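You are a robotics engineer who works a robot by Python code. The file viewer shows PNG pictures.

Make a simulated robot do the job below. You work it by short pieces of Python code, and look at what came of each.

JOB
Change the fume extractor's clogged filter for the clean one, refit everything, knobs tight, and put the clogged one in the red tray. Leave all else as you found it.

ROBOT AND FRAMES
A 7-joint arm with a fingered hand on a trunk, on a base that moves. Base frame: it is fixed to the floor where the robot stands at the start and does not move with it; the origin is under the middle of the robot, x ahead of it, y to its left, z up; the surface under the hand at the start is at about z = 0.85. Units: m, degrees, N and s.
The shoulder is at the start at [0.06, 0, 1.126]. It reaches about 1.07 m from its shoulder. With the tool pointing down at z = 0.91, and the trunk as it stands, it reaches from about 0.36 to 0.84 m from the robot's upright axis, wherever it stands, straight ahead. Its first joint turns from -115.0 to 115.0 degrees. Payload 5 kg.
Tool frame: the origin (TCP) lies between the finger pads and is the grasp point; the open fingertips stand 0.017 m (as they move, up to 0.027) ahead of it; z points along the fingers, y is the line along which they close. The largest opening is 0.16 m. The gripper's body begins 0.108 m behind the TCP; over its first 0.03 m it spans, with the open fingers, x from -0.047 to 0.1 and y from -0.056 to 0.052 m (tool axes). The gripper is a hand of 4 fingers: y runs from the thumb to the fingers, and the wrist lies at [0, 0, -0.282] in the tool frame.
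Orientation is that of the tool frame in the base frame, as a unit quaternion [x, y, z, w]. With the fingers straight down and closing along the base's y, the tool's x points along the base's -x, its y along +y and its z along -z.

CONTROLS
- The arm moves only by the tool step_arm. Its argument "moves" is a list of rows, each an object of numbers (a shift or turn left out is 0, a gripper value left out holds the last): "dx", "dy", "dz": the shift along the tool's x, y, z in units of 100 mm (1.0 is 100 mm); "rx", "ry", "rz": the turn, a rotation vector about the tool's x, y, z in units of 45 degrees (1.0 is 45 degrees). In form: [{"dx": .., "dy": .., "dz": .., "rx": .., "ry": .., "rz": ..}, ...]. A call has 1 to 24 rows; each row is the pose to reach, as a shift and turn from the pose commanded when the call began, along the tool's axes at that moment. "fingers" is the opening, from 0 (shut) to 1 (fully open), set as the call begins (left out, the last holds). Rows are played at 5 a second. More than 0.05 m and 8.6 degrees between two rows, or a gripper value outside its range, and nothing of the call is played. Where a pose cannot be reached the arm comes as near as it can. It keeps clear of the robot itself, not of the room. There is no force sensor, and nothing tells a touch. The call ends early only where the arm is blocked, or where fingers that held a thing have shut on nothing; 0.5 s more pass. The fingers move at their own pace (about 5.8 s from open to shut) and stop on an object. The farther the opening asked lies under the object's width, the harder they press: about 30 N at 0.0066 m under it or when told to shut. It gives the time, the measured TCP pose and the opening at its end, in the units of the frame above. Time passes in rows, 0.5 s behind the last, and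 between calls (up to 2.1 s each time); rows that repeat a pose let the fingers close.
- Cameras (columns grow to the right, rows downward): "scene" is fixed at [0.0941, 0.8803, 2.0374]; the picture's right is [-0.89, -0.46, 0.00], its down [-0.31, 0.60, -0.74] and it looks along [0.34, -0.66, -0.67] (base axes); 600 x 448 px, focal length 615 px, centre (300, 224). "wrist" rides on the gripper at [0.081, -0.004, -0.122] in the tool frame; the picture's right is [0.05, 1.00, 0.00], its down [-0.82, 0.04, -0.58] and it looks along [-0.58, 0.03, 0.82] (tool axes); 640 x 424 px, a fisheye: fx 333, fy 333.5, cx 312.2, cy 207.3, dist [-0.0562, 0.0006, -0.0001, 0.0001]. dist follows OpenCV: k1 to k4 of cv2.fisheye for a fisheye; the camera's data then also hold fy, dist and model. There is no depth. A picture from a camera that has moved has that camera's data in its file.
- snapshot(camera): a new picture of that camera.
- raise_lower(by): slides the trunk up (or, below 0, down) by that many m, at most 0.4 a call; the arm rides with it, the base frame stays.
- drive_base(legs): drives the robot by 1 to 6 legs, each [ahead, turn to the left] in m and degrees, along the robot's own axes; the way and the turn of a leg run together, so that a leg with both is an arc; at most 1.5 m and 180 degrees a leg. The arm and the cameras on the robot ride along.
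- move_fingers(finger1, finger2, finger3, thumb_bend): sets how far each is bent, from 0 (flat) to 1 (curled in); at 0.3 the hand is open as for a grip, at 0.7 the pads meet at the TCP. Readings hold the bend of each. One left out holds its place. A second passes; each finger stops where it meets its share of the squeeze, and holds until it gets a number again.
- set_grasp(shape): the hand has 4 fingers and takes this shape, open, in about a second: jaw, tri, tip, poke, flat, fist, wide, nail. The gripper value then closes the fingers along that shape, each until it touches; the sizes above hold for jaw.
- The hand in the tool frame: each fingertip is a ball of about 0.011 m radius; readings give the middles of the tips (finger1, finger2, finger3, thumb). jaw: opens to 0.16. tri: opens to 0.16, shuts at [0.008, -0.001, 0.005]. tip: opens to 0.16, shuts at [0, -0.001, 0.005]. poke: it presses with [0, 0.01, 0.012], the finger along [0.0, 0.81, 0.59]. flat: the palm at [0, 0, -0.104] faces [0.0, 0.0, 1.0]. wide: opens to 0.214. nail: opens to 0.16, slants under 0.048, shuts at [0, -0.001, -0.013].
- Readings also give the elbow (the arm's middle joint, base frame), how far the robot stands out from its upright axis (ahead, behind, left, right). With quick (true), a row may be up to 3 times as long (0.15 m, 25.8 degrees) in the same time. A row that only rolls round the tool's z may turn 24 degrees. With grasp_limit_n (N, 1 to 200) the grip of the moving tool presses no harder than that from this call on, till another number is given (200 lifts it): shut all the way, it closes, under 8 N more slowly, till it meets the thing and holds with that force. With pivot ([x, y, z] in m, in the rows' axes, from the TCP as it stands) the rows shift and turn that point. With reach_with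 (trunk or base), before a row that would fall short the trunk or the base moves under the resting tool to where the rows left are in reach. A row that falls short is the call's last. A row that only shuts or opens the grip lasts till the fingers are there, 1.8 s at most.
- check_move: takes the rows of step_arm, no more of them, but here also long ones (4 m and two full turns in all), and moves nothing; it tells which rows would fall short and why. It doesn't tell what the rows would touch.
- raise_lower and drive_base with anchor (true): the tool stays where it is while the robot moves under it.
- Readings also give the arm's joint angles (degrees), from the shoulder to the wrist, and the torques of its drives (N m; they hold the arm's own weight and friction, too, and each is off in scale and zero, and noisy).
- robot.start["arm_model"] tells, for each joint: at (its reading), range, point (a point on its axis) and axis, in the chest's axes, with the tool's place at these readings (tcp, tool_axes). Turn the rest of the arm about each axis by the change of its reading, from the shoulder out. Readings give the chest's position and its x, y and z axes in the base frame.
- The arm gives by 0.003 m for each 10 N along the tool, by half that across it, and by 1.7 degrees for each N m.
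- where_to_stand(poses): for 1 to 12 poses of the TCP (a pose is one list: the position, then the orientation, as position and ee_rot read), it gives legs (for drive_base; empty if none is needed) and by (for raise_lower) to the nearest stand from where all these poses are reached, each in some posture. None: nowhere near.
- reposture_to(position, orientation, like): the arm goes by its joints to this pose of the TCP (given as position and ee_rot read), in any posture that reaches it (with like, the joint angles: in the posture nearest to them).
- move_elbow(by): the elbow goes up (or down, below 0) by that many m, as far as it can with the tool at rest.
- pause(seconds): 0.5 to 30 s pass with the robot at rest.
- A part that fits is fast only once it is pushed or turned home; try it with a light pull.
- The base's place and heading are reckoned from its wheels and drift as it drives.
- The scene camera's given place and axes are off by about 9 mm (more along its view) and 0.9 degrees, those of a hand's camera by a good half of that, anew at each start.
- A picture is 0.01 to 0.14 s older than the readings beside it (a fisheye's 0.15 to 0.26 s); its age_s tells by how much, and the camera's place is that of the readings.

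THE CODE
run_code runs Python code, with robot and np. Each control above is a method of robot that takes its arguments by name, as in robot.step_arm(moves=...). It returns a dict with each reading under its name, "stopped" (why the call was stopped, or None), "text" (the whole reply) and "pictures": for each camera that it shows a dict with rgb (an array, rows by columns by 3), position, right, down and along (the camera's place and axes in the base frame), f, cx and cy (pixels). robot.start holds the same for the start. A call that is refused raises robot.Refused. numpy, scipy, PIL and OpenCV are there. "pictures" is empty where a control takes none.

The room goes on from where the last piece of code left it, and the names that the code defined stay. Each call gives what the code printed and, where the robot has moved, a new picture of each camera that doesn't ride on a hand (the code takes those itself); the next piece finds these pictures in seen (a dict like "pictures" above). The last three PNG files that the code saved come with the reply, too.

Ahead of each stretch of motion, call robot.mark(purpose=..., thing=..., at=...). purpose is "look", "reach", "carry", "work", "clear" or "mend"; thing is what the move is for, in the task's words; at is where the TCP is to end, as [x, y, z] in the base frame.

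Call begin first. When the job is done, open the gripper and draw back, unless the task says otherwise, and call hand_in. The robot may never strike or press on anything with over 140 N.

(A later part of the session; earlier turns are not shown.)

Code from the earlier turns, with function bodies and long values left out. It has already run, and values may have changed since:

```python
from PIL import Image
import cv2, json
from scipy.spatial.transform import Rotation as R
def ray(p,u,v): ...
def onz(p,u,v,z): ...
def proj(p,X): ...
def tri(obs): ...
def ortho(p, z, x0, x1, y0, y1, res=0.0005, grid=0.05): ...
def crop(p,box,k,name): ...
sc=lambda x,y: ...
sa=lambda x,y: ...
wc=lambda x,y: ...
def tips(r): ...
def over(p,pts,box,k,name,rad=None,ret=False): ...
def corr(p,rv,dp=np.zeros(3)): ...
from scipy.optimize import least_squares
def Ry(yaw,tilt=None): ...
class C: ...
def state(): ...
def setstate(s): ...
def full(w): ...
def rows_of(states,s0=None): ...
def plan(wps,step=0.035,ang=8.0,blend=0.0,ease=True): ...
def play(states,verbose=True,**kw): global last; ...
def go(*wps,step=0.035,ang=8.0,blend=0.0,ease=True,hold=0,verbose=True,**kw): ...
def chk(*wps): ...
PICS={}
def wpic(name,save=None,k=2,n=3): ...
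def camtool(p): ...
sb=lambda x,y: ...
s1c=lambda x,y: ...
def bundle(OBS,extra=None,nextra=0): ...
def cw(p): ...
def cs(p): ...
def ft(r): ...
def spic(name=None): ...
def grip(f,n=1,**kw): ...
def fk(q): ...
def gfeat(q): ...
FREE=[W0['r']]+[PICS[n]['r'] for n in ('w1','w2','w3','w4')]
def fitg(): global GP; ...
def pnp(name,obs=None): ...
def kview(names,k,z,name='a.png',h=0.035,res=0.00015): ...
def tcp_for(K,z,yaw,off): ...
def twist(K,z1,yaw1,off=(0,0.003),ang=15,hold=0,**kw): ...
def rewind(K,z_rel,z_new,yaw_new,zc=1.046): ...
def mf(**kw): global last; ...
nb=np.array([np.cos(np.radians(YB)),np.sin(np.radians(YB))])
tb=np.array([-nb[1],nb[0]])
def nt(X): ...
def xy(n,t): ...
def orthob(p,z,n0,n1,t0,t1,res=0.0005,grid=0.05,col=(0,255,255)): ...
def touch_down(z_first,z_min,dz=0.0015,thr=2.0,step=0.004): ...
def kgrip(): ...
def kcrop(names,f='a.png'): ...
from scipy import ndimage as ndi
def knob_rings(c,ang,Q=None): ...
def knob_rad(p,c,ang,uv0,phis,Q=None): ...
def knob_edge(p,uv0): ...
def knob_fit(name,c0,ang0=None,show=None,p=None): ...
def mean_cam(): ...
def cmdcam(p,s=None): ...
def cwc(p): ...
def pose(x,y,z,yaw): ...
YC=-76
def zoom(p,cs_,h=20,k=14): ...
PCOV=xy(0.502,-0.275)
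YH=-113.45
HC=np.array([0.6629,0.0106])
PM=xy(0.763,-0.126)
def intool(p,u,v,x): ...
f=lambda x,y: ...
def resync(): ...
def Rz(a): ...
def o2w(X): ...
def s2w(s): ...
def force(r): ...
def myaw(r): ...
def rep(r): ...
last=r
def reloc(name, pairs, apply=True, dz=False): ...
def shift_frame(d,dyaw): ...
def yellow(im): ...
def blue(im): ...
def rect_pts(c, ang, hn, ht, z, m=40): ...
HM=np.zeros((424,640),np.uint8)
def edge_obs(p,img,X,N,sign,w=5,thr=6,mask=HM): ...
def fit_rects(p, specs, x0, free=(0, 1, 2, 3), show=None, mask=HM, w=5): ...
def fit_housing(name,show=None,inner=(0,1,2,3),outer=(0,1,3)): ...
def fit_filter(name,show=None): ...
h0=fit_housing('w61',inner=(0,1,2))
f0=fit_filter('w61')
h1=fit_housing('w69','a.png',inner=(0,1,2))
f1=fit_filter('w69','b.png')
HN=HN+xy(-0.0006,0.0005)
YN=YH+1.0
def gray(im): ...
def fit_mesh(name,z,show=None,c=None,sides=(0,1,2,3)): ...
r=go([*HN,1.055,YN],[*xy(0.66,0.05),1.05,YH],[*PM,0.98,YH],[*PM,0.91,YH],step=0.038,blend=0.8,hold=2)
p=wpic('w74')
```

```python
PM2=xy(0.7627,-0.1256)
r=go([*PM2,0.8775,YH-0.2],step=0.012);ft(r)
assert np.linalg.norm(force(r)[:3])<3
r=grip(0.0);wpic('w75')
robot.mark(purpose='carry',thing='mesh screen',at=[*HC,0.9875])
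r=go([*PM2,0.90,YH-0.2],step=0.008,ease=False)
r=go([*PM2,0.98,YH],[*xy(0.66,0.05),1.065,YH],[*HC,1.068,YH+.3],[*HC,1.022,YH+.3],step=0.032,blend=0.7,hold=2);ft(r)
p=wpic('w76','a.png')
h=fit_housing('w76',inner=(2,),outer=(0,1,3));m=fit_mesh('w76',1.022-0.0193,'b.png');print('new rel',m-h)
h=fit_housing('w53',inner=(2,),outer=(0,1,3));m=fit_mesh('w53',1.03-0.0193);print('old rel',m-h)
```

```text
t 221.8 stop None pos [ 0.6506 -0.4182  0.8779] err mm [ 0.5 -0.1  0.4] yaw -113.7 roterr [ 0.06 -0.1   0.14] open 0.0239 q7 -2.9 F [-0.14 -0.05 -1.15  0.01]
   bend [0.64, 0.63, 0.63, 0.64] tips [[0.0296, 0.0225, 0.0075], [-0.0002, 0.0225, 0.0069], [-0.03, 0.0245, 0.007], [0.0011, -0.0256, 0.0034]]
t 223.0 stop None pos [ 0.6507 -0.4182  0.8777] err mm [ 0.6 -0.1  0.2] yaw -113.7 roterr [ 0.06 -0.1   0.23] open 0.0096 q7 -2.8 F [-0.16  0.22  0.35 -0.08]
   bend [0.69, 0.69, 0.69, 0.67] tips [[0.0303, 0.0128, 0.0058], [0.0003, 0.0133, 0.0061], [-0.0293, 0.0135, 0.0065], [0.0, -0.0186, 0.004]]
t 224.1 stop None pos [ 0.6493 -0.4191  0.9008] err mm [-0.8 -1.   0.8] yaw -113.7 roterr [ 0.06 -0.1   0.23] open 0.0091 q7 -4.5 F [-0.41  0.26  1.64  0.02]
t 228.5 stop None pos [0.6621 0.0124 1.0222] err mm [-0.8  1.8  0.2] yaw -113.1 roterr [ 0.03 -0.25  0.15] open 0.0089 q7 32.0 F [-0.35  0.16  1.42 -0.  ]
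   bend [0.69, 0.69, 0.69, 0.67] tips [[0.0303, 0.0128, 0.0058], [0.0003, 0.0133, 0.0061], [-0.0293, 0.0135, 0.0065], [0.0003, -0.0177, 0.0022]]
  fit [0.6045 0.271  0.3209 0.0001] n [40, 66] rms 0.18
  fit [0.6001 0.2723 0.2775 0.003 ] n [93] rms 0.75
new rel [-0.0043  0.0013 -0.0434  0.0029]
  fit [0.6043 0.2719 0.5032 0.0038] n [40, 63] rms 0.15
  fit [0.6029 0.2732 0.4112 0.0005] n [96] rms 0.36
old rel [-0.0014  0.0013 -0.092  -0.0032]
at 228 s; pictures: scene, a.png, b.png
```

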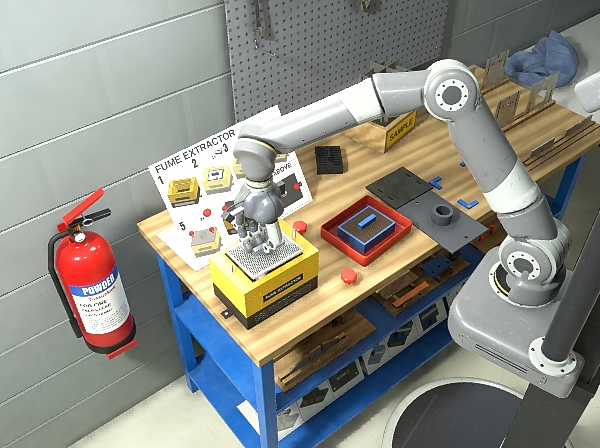

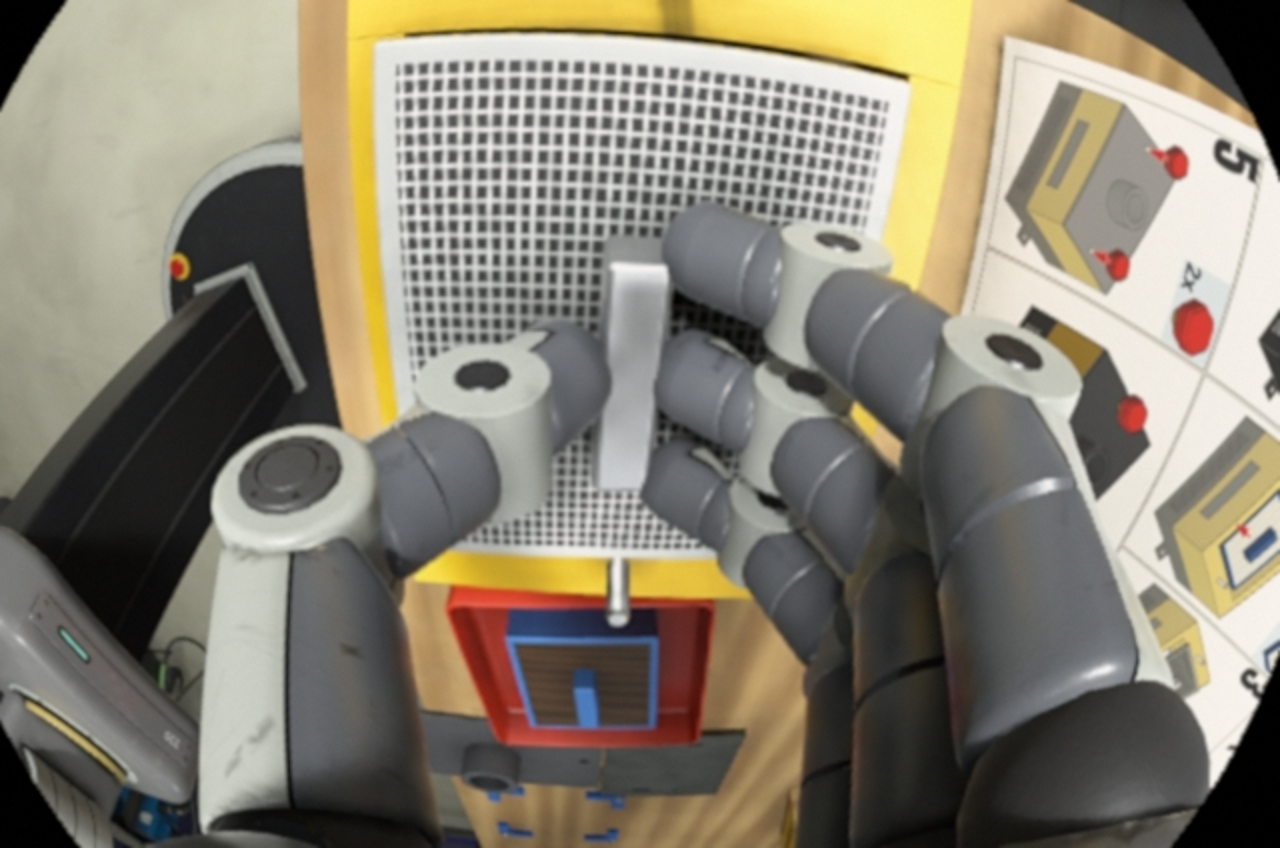

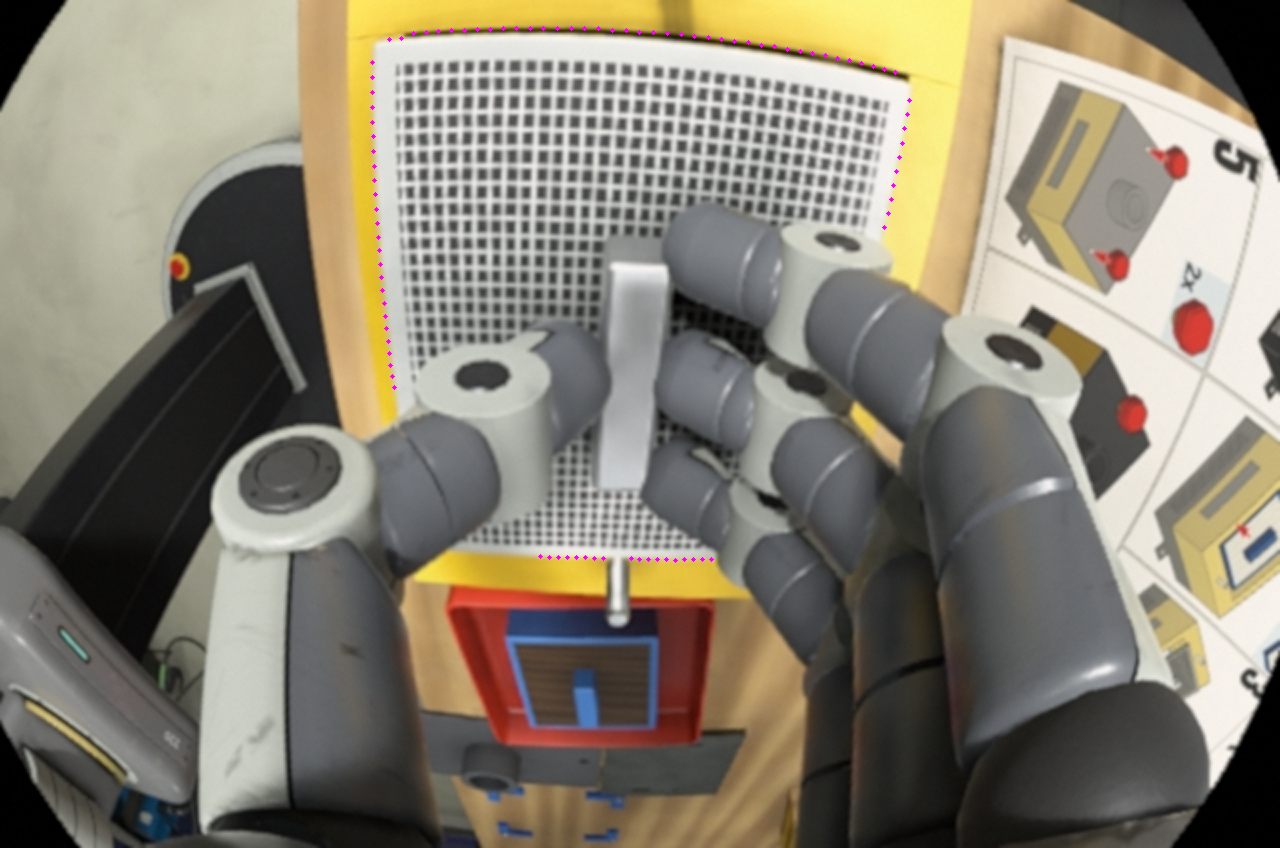

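```python
def fit6(p,specs,x0,show=None,w=7,mask=HM,prior=None):
    # x: n,t,ang,dz,tilt about n,tilt about t
    x=np.array(x0,float);sc_=np.array([1e-3,1e-3,1,1e-3,1,1])
    def pts(y,hn,ht,z):
        X,N,I=rect_pts(y[:2],y[2],hn,ht,z+y[3],m=60);c=np.r_[xy(*y[:2]),specs[0][2]+y[3]];Q=R.from_rotvec(np.radians(np.r_[xy(y[4],y[5]),0]))
        return c+Q.apply(X-c),Q.apply(N),I
    for ww in (w,4,2):
        O=[]
        for hn,ht,z,img,sg,sides in specs:
            X,N,I=pts(x,hn,ht,z);O.append([o for o in edge_obs(p,img,X,N,sg,ww,mask=mask) if I[o[0]] in sides])
        def f(d):
            y=x+d*sc_;res=[]
            for (hn,ht,z,img,sg,sides),o in zip(specs,O):
                uv=proj(p,pts(y,hn,ht,z)[0]);res+=[(uv[i]-q)@n for i,q,n in o]
            return np.array(res)
        s=least_squares(f,np.zeros(6),loss='soft_l1',f_scale=0.3);x+=s.x*sc_
    sd=np.sqrt(np.diag(np.linalg.inv(s.jac.T@s.jac)))*np.sqrt(np.mean(s.fun**2))
    if show:
        im=cv2.resize(p['rgb'],None,fx=2,fy=2,interpolation=cv2.INTER_CUBIC)
        for o in O:
            for i,q,n in o: cv2.circle(im,(int(q[0]*2+1),int(q[1]*2+1)),2,(255,0,255),-1)
        Image.fromarray(im).save(show)
    print('  fit6',x,'sd',np.round(sd,2),'n',[len(o) for o in O],'rms',round(float(np.sqrt(np.mean(s.fun**2))),2));return x
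def mesh6(name,z=None,show=None):
    p=cwc(PICS[name]);s=PICS[name]['cmd'];z=s[2]-0.0193 if z is None else z
    return fit6(p,[(0.059,0.074,z,p['rgb'][...,2].astype(float),-1,(0,1,2,3))],[*(nt(s[:2])+[-0.003,-0.001]),s[3]-YH,0,0,0],show=show,w=5)
for n,z in(('w74',0.858),('w56',0.858),('w75',None),('w53',None),('w54',None)): print(n);mesh6(n,z)
print('now');m=mesh6('w76',show='b.png')
Image.fromarray(np.hstack([over(PICS[n],None,(270,100,370,290),4.5,None,ret=True) for n in('w53','w75','w76')])).save('a.png')
crop(spic(),(205,200,325,310),10,'c.png')
```

```text
w74
  fit6 [ 0.7614 -0.1266 -0.1777 -0.0001  0.0653  1.2318] sd [0.12 0.01 0.02 0.04 0.06 0.36] n [131] rms 0.13
w56
  fit6 [ 0.7608 -0.128  -0.1145  0.0007 -0.0201  0.8172] sd [0.02 0.01 0.01 0.02 0.02 0.05] n [149] rms 0.13
w75
  fit6 [ 0.7598 -0.1278 -0.6561  0.0019 -0.0197  1.236 ] sd [0.02 0.01 0.01 0.02 0.02 0.05] n [152] rms 0.13
w53
  fit6 [ 0.6023  0.2716  0.1223 -0.0004  0.1944 -0.7683] sd [0.03 0.01 0.01 0.02 0.02 0.06] n [148] rms 0.13
w54
  fit6 [ 0.761  -0.1276  0.0818 -0.0004  0.4442 -0.5493] sd [0.04 0.01 0.02 0.03 0.02 0.08] n [146] rms 0.17
now
  fit6 [ 0.6009  0.271  -0.1991  0.0024 -0.267   2.709 ] sd [0.02 0.01 0.01 0.02 0.02 0.06] n [151] rms 0.14
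at 228 s; pictures: b.png, a.png, c.png
```

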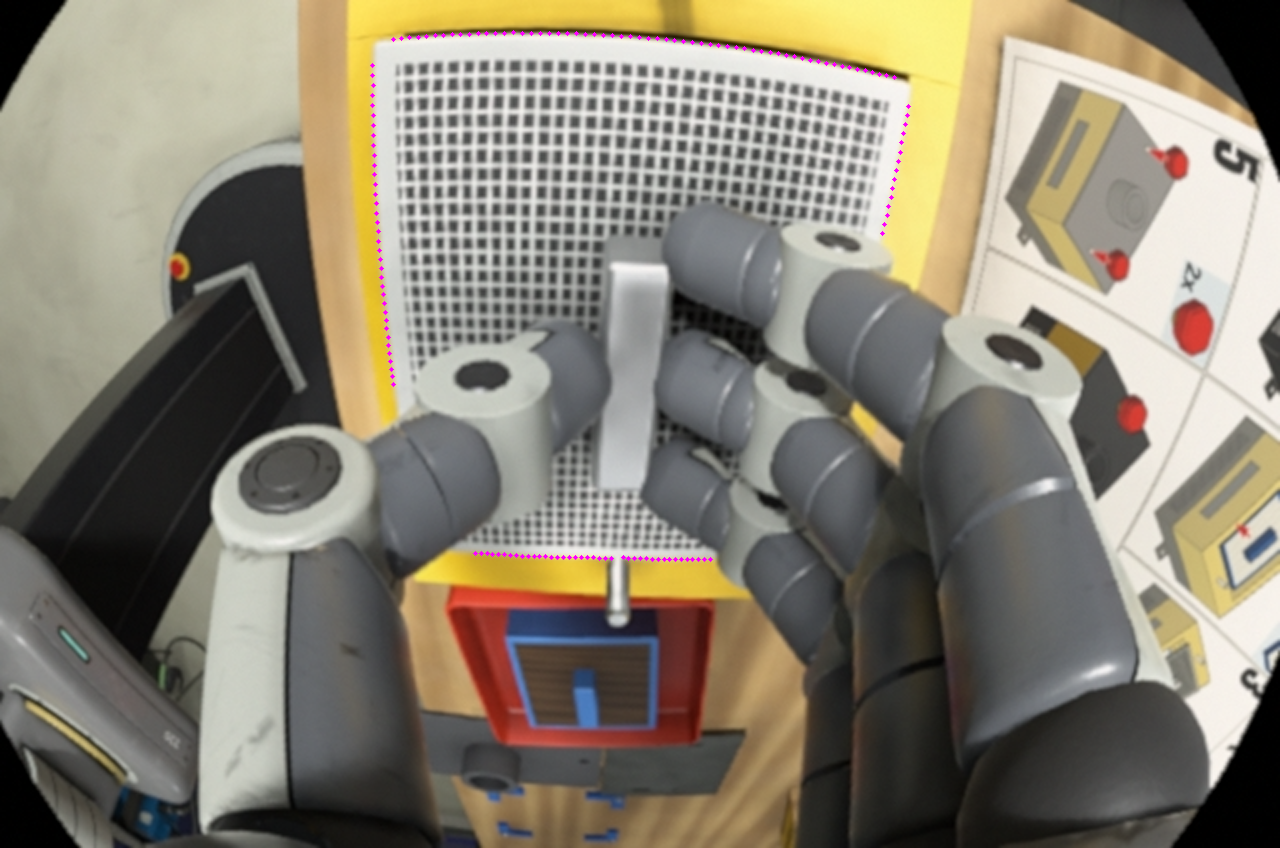

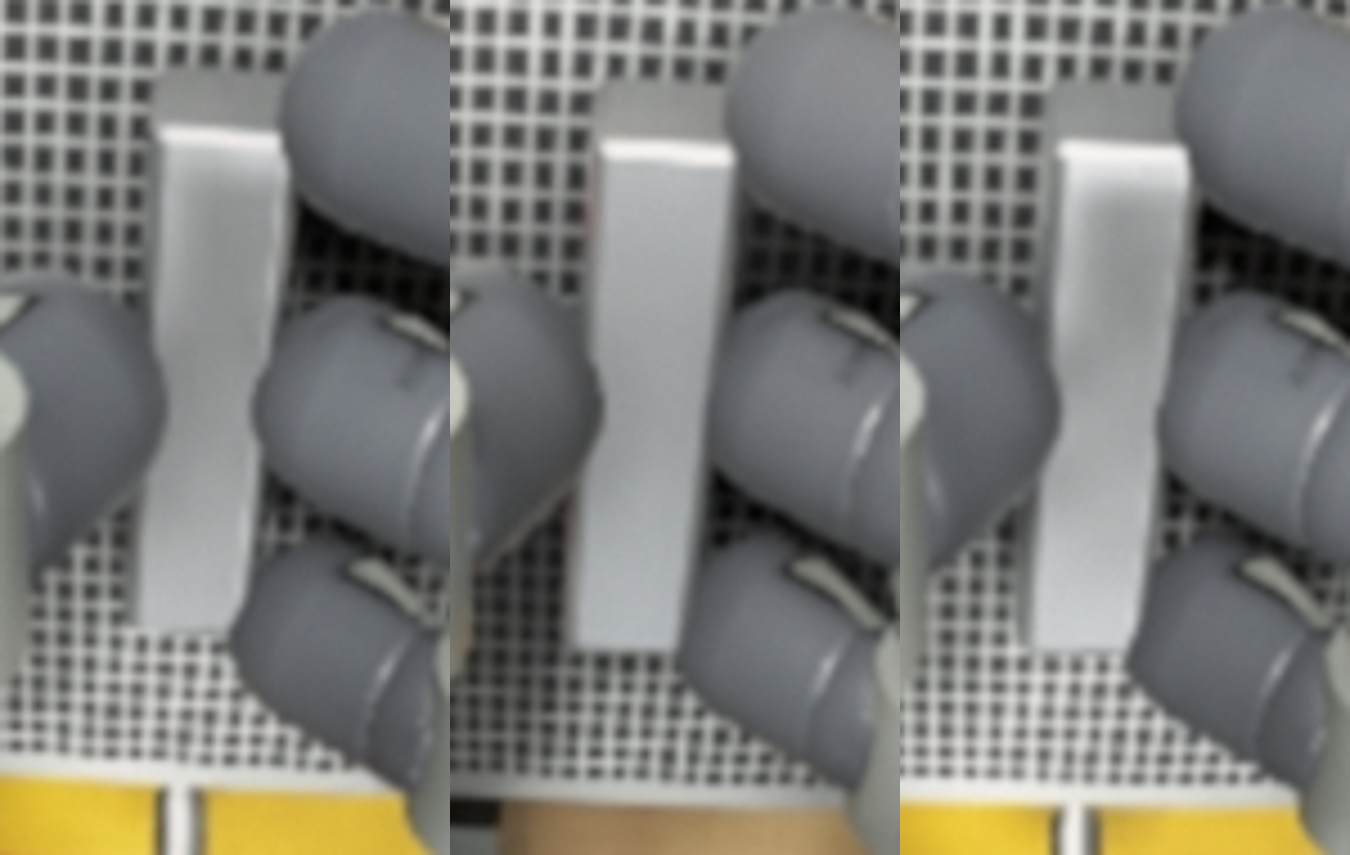

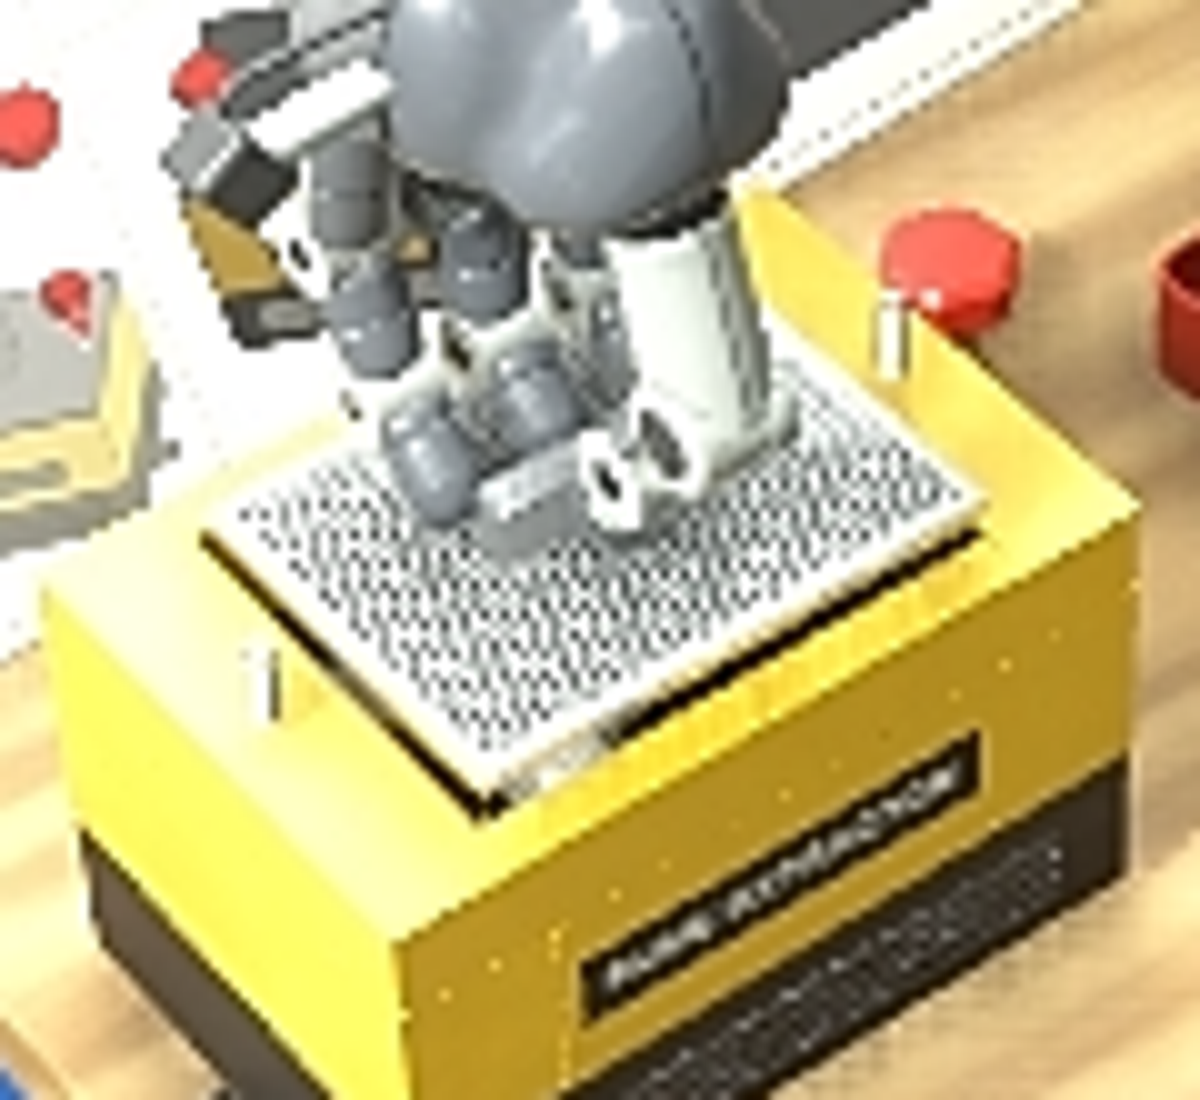

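```python
for n in('w49','w50','w69'): a=fit_housing(n,inner=(0,1,2));b=fit_housing(n,inner=(2,));print(n,b-a)
HMs=HC+xy(0.0028,0.0);YM=YH+0.8; TM=np.r_[xy(0,-1.5),0]
r=go([*HMs,1.014,YM,*TM],step=0.004,ang=1,ease=False,hold=2);ft(r)
p=wpic('w77','a.png')
h=fit_housing('w77',inner=(2,));m=mesh6('w77',show='b.png');print('rel',m[:4]-h)
```

```text
fit [ 0.6016  0.273   0.4436 -0.001 ] n [74, 55] rms 0.41
  fit [ 0.6018  0.273   0.3991 -0.0007] n [40, 55] rms 0.31
w49 [ 0.0002  0.     -0.0445  0.0003]
  fit [ 0.603   0.271   0.472  -0.0013] n [71, 66] rms 0.32
  fit [ 0.6031  0.271   0.4783 -0.0013] n [40, 67] rms 0.22
w50 [0.0001 0.     0.0064 0.0001]
  fit [ 0.6014  0.2717  0.4861 -0.0006] n [78, 61] rms 0.3
  fit [ 0.6014  0.2717  0.5171 -0.0007] n [40, 61] rms 0.16
w69 [ 0.     -0.      0.031  -0.0001]
t 229.5 stop None pos [0.6661 0.01   1.0151] err mm [0.6 0.6 1.1] yaw -112.7 roterr [-0.03 -0.15  0.12] open 0.0089 q7 33.1 F [ 0.02  0.2   0.76 -0.04]
   bend [0.69, 0.69, 0.69, 0.67] tips [[0.0303, 0.0128, 0.0058], [0.0003, 0.0133, 0.0061], [-0.0293, 0.0135, 0.0065], [0.0003, -0.0177, 0.0022]]
  fit [ 0.6018  0.2707  0.3749 -0.0009] n [40, 61] rms 0.31
  fit6 [ 0.6043  0.2709  0.2655  0.0022 -0.326   1.2489] sd [0.02 0.01 0.01 0.02 0.02 0.05] n [152] rms 0.11
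rel [ 0.0025  0.0002 -0.1094  0.0031]
at 230 s; pictures: scene, a.png, b.png
```

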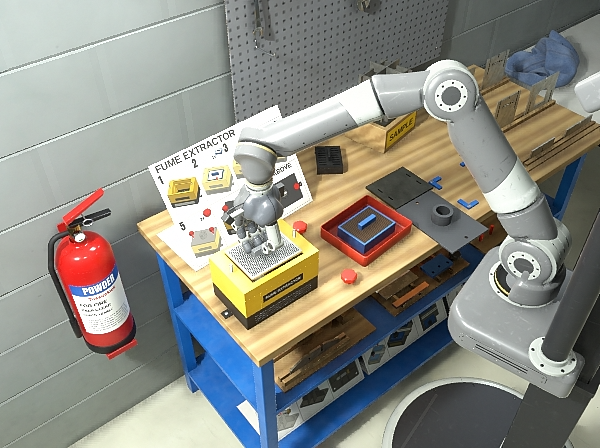

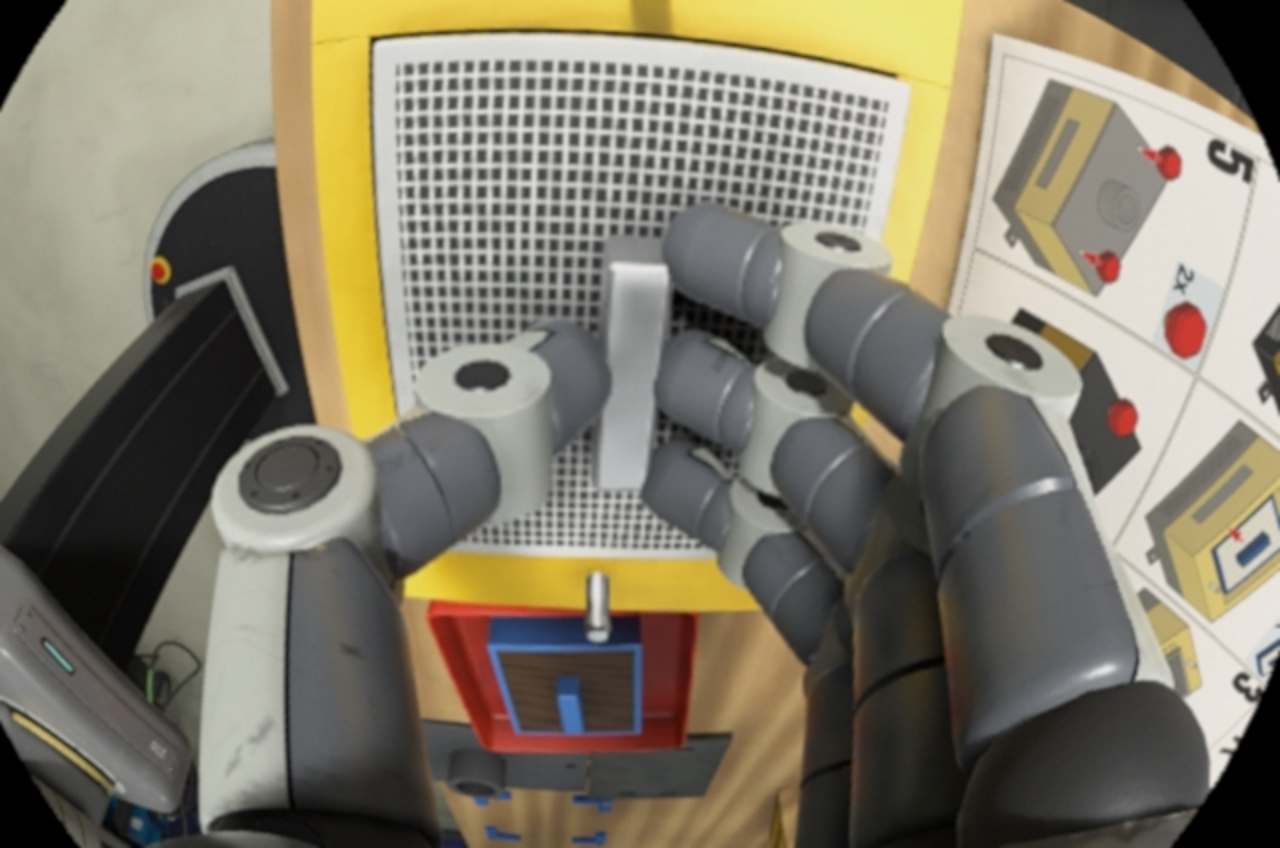

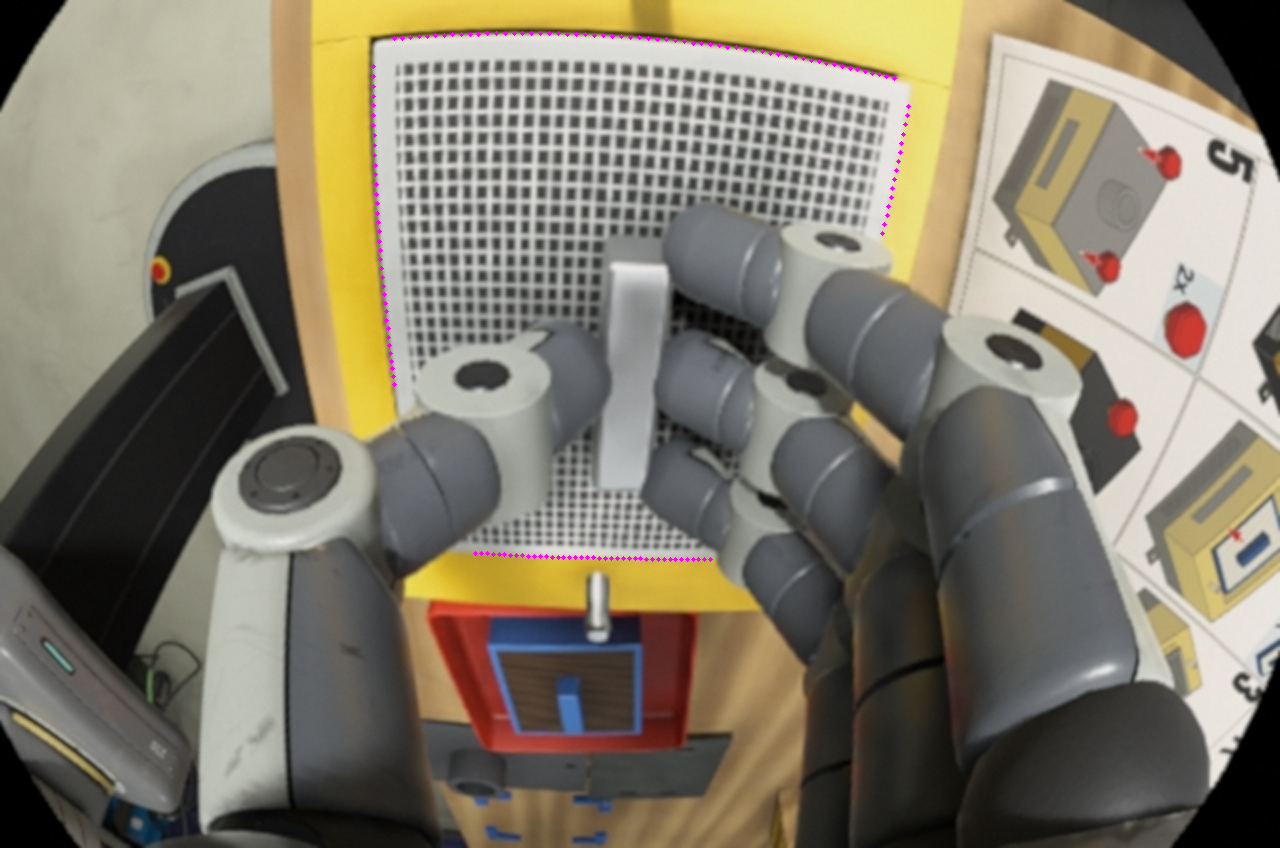

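```python
def settle(t=0.5):
    global last
    last=robot.pause(seconds=t); rep(last)
settle()
p=wpic('w78')
h=fit_housing('w78',inner=(2,));m=mesh6('w78',show='b.png');print('rel',m[:4]-h)
```

```text
t 230.0 stop None pos [0.6661 0.0101 1.015 ] err mm [0.6 0.7 1. ] yaw -112.7 roterr [-0.1  -0.06  0.12] open 0.0089 q7 33.1 F [-0.    0.28  0.8   0.03]
  fit [ 0.6021  0.2709  0.3864 -0.0015] n [40, 61] rms 0.28
  fit6 [ 0.6042  0.271   0.2253  0.0022 -0.3641  1.2825] sd [0.02 0.01 0.01 0.02 0.02 0.05] n [152] rms 0.12
rel [ 0.0022  0.     -0.1612  0.0037]
at 230 s; pictures: scene, b.png
```

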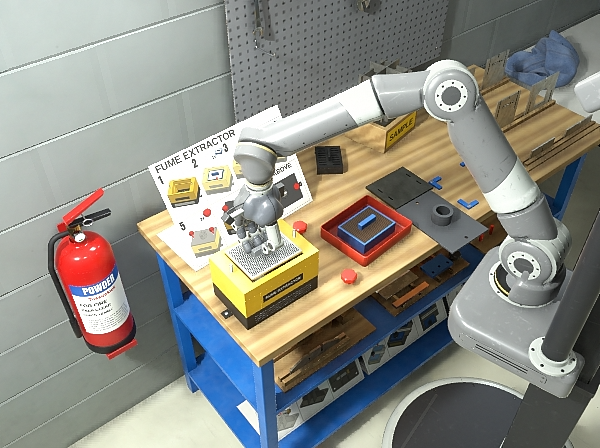

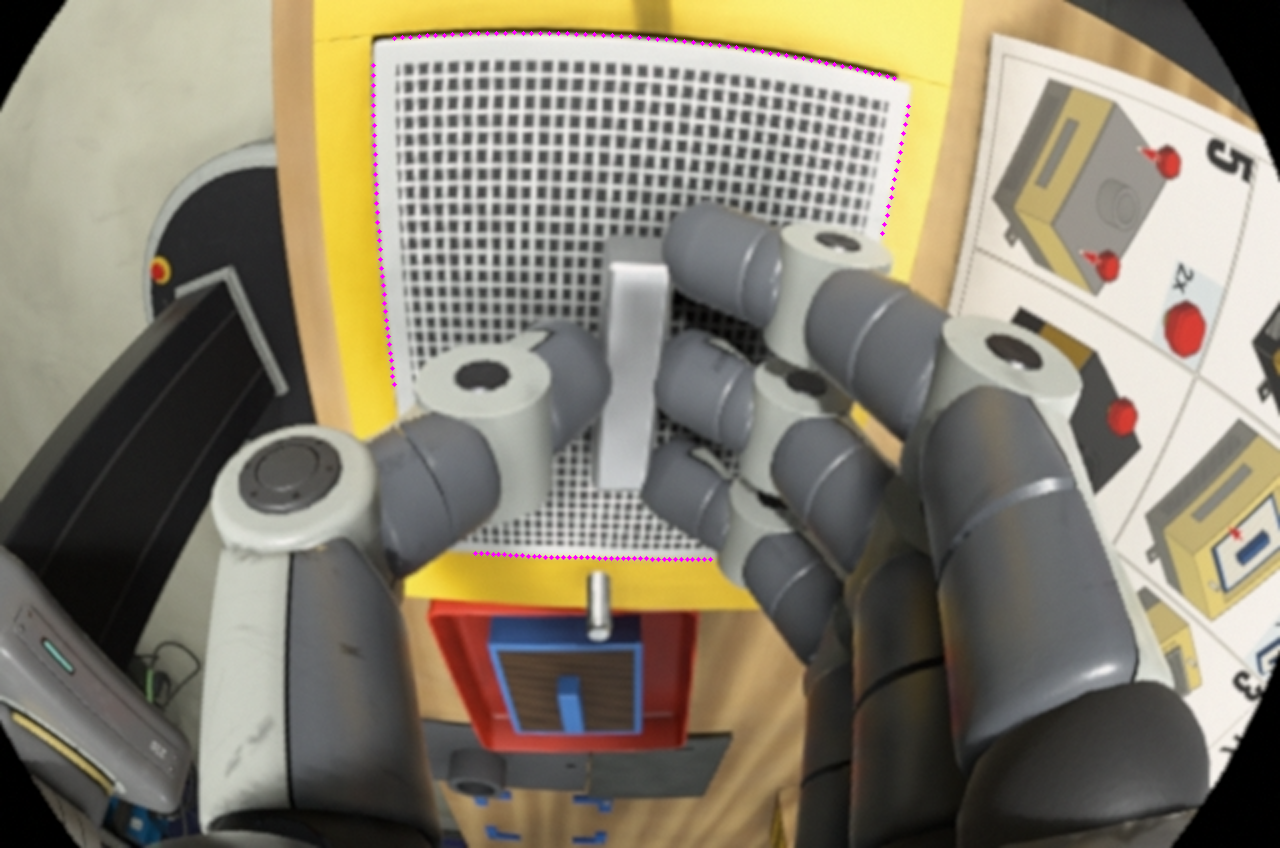

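```python
HMs=HMs+xy(-0.0021,0.0);YM+=0.1
r=go([*HMs,1.013,YM,*TM],step=0.002,ang=1,ease=False,hold=2)
p=wpic('w79')
h=fit_housing('w79',inner=(2,));m=mesh6('w79',show='b.png');e=m[:4]-h;print('rel',e)
if abs(e[0])<0.0008 and abs(e[1])<0.0008:
    r=go([*HMs,1.003,YM,*TM],step=0.003,ease=False,hold=1);wpic('w80')
    m2=mesh6('w80')
    if force(r)[2]>-1.5 and abs(m2[5]-m[5])<1.5 and abs(m2[4]-m[4])<1.5:
        print(touch_down(0.984,0.980,thr=2.5,step=0.005))
    p=wpic('w81','a.png');mesh6('w81')
```

```text
t 230.9 stop None pos [0.6641 0.0104 1.0147] err mm [0.5 0.1 1.7] yaw -112.6 roterr [-0.1  -0.06  0.02] open 0.0089 q7 33.3 F [-0.05  0.29  1.3  -0.01]
  fit [ 0.6018  0.2713  0.4748 -0.0015] n [40, 61] rms 0.28
  fit6 [ 0.6021  0.271   0.3317  0.0024 -0.3204  1.2941] sd [0.02 0.01 0.01 0.02 0.01 0.04] n [152] rms 0.1
rel [ 0.0003 -0.0002 -0.1431  0.0038]
t 232.1 stop None pos [0.6632 0.0108 1.0019] err mm [-0.4  0.5 -1.1] yaw -112.6 roterr [-0.09 -0.06 -0.14] open 0.0088 q7 34.2 F [ 0.33  0.25  0.95 -0.01]
  fit6 [0.602  0.2708 0.3613 0.0024 0.2175 1.8039] sd [0.02 0.01 0.02 0.02 0.02 0.05] n [152] rms 0.14
t 233.2 stop None pos [0.6634 0.0106 0.9857] err mm [-0.2  0.3  1.7] yaw -112.6 roterr [-0.09 -0.06 -0.14] open 0.0088 q7 35.6 F [-1.18 -1.84  0.01 -0.01]
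t 233.7 stop None pos [0.6634 0.0093 0.984 ] err mm [-0.1 -1.   1.5] yaw -112.6 roterr [-0.03 -0.15 -0.13] open 0.0088 q7 35.7 F [ 0.95 -1.98 -3.22 -0.01]
True
  fit6 [ 0.6023  0.2707  0.5088  0.0021 -0.0229  0.5976] sd [0.03 0.01 0.02 0.03 0.03 0.08] n [147] rms 0.18
at 234 s; pictures: scene, b.png, a.png
```

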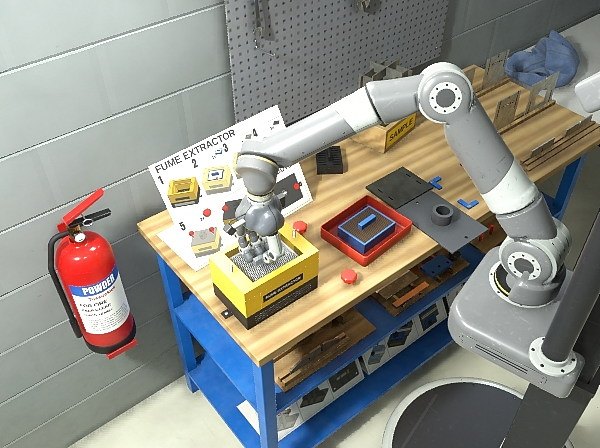

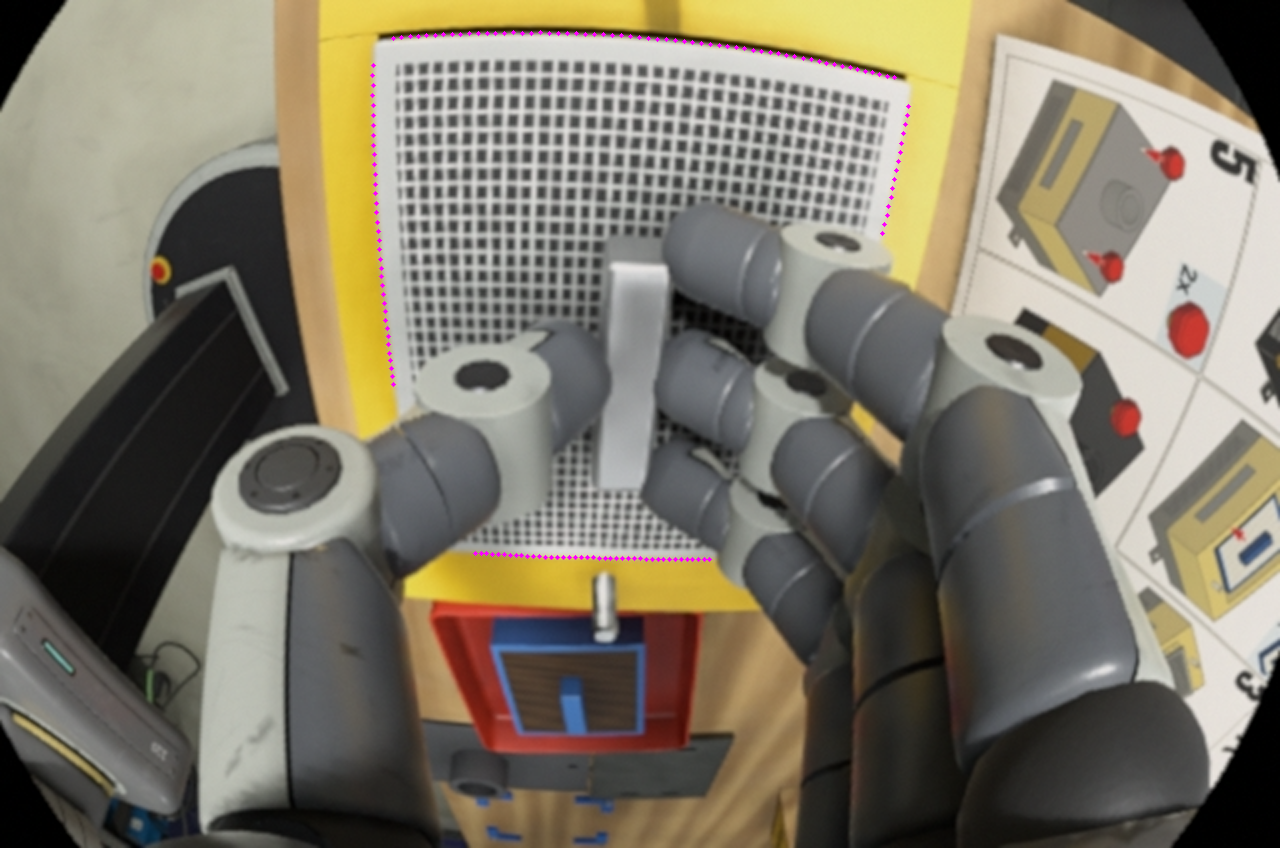

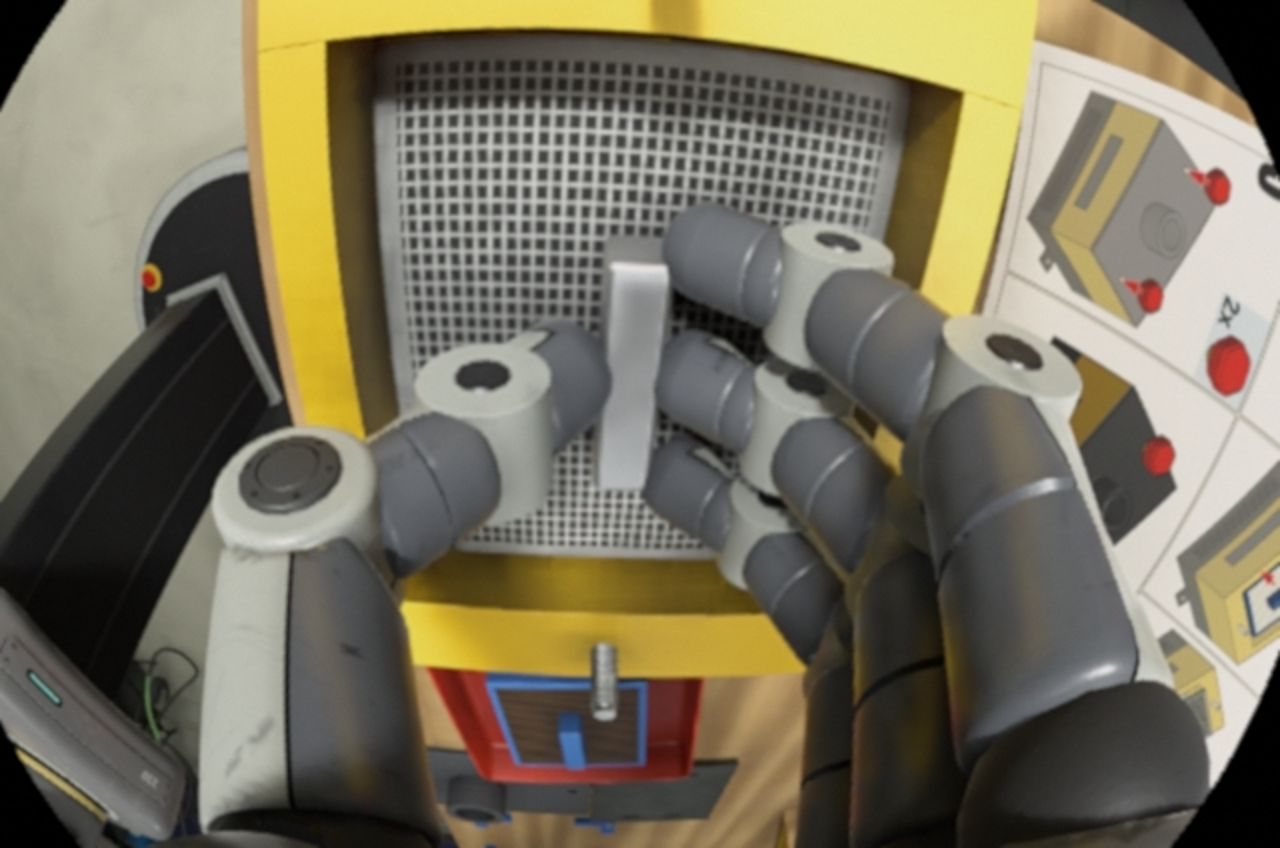

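```python
robot.mark(purpose='clear',thing='mesh screen',at=[*HMs,1.05])
r=go([*HMs,0.986,YM,*TM],ease=False,hold=3,fingers=0.17);ft(r)
wpic('w82')
for n in('w50','w82'):
    h=fit_housing(n);m=mesh6(n,0.968);print(n,'mesh rel. housing',m[:4]-h)
c=chk([*HMs,1.05,YM],[*PCOV,0.96,YC-90],[*PCOV,0.881,YC-90]);assert 'every row' in c['text']
robot.mark(purpose='reach',thing='cover',at=[*PCOV,0.881])
r=go([*HMs,1.025,YM],step=0.016,ease=False);wpic('w83')
r=go([*HMs,1.06,YM],[*xy(0.56,0.0),1.04,-140],[*PCOV,0.975,YC-90],[*PCOV,0.925,YC-90],step=0.038,blend=0.9,hold=2,fingers=0.47);ft(r)
p=wpic('w84','a.png');FREE.append(p['r']);fitg()
crop(spic('s84'),(195,190,335,330),8,'b.png')
```

```text
t 234.9 stop None pos [0.6644 0.0091 0.9867] err mm [ 0.9 -1.2  0.7] yaw -112.6 roterr [-0.03 -0.15 -0.13] open 0.0282 q7 35.4 F [-0.25  0.58 -0.89 -0.04]
   bend [0.63, 0.63, 0.63, 0.62] tips [[0.0296, 0.0235, 0.0067], [-0.0002, 0.024, 0.0062], [-0.0299, 0.0234, 0.0066], [0.0007, -0.027, 0.0042]]
  fit [ 0.603   0.271   0.4649 -0.0014] n [104, 66] rms 0.3
  fit6 [ 0.603   0.2702  0.5976 -0.0018  0.1742 -0.1222] sd [0.04 0.01 0.03 0.04 0.03 0.09] n [141] rms 0.19
w50 mesh rel. housing [ 0.     -0.0008  0.1327 -0.0004]
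  fit [ 0.6     0.2726  0.4946 -0.001 ] n [105, 66] rms 0.37
  fit6 [ 0.6011  0.2716  0.5075 -0.001  -0.1103  0.3049] sd [0.07 0.03 0.05 0.07 0.06 0.16] n [142] rms 0.35
w82 mesh rel. housing [ 0.0011 -0.0009  0.0129  0.    ]
every row is in reach
fingertips at the last pose, as now bent (base frame): [[0.379, -0.472, 0.874], [0.35, -0.479, 0.875], [0.321, -0.486, 0.874], [0.338, -0.43, 0.877]]
t 236.0 stop None pos [0.6649 0.012  1.0257] err mm [1.3 1.7 0.7] yaw -112.6 roterr [ 0.    0.   -0.13] open 0.0281 q7 31.0 F [-0.28 -0.19 -0.08  0.08]
t 240.2 stop None pos [ 0.3532 -0.4512  0.9249] err mm [ 1.7  0.6 -0.1] yaw -166.0 roterr [-0.23 -0.03  0.12] open 0.0748 q7 19.8 F [-0.18 -0.08 -0.94  0.02]
   bend [0.51, 0.51, 0.51, 0.51] tips [[0.0297, 0.0482, 0.0058], [-0.0004, 0.0484, 0.0062], [-0.0301, 0.048, 0.0062], [-0.0001, -0.0497, 0.0042]]
at 240 s; pictures: scene, a.png, b.png
```

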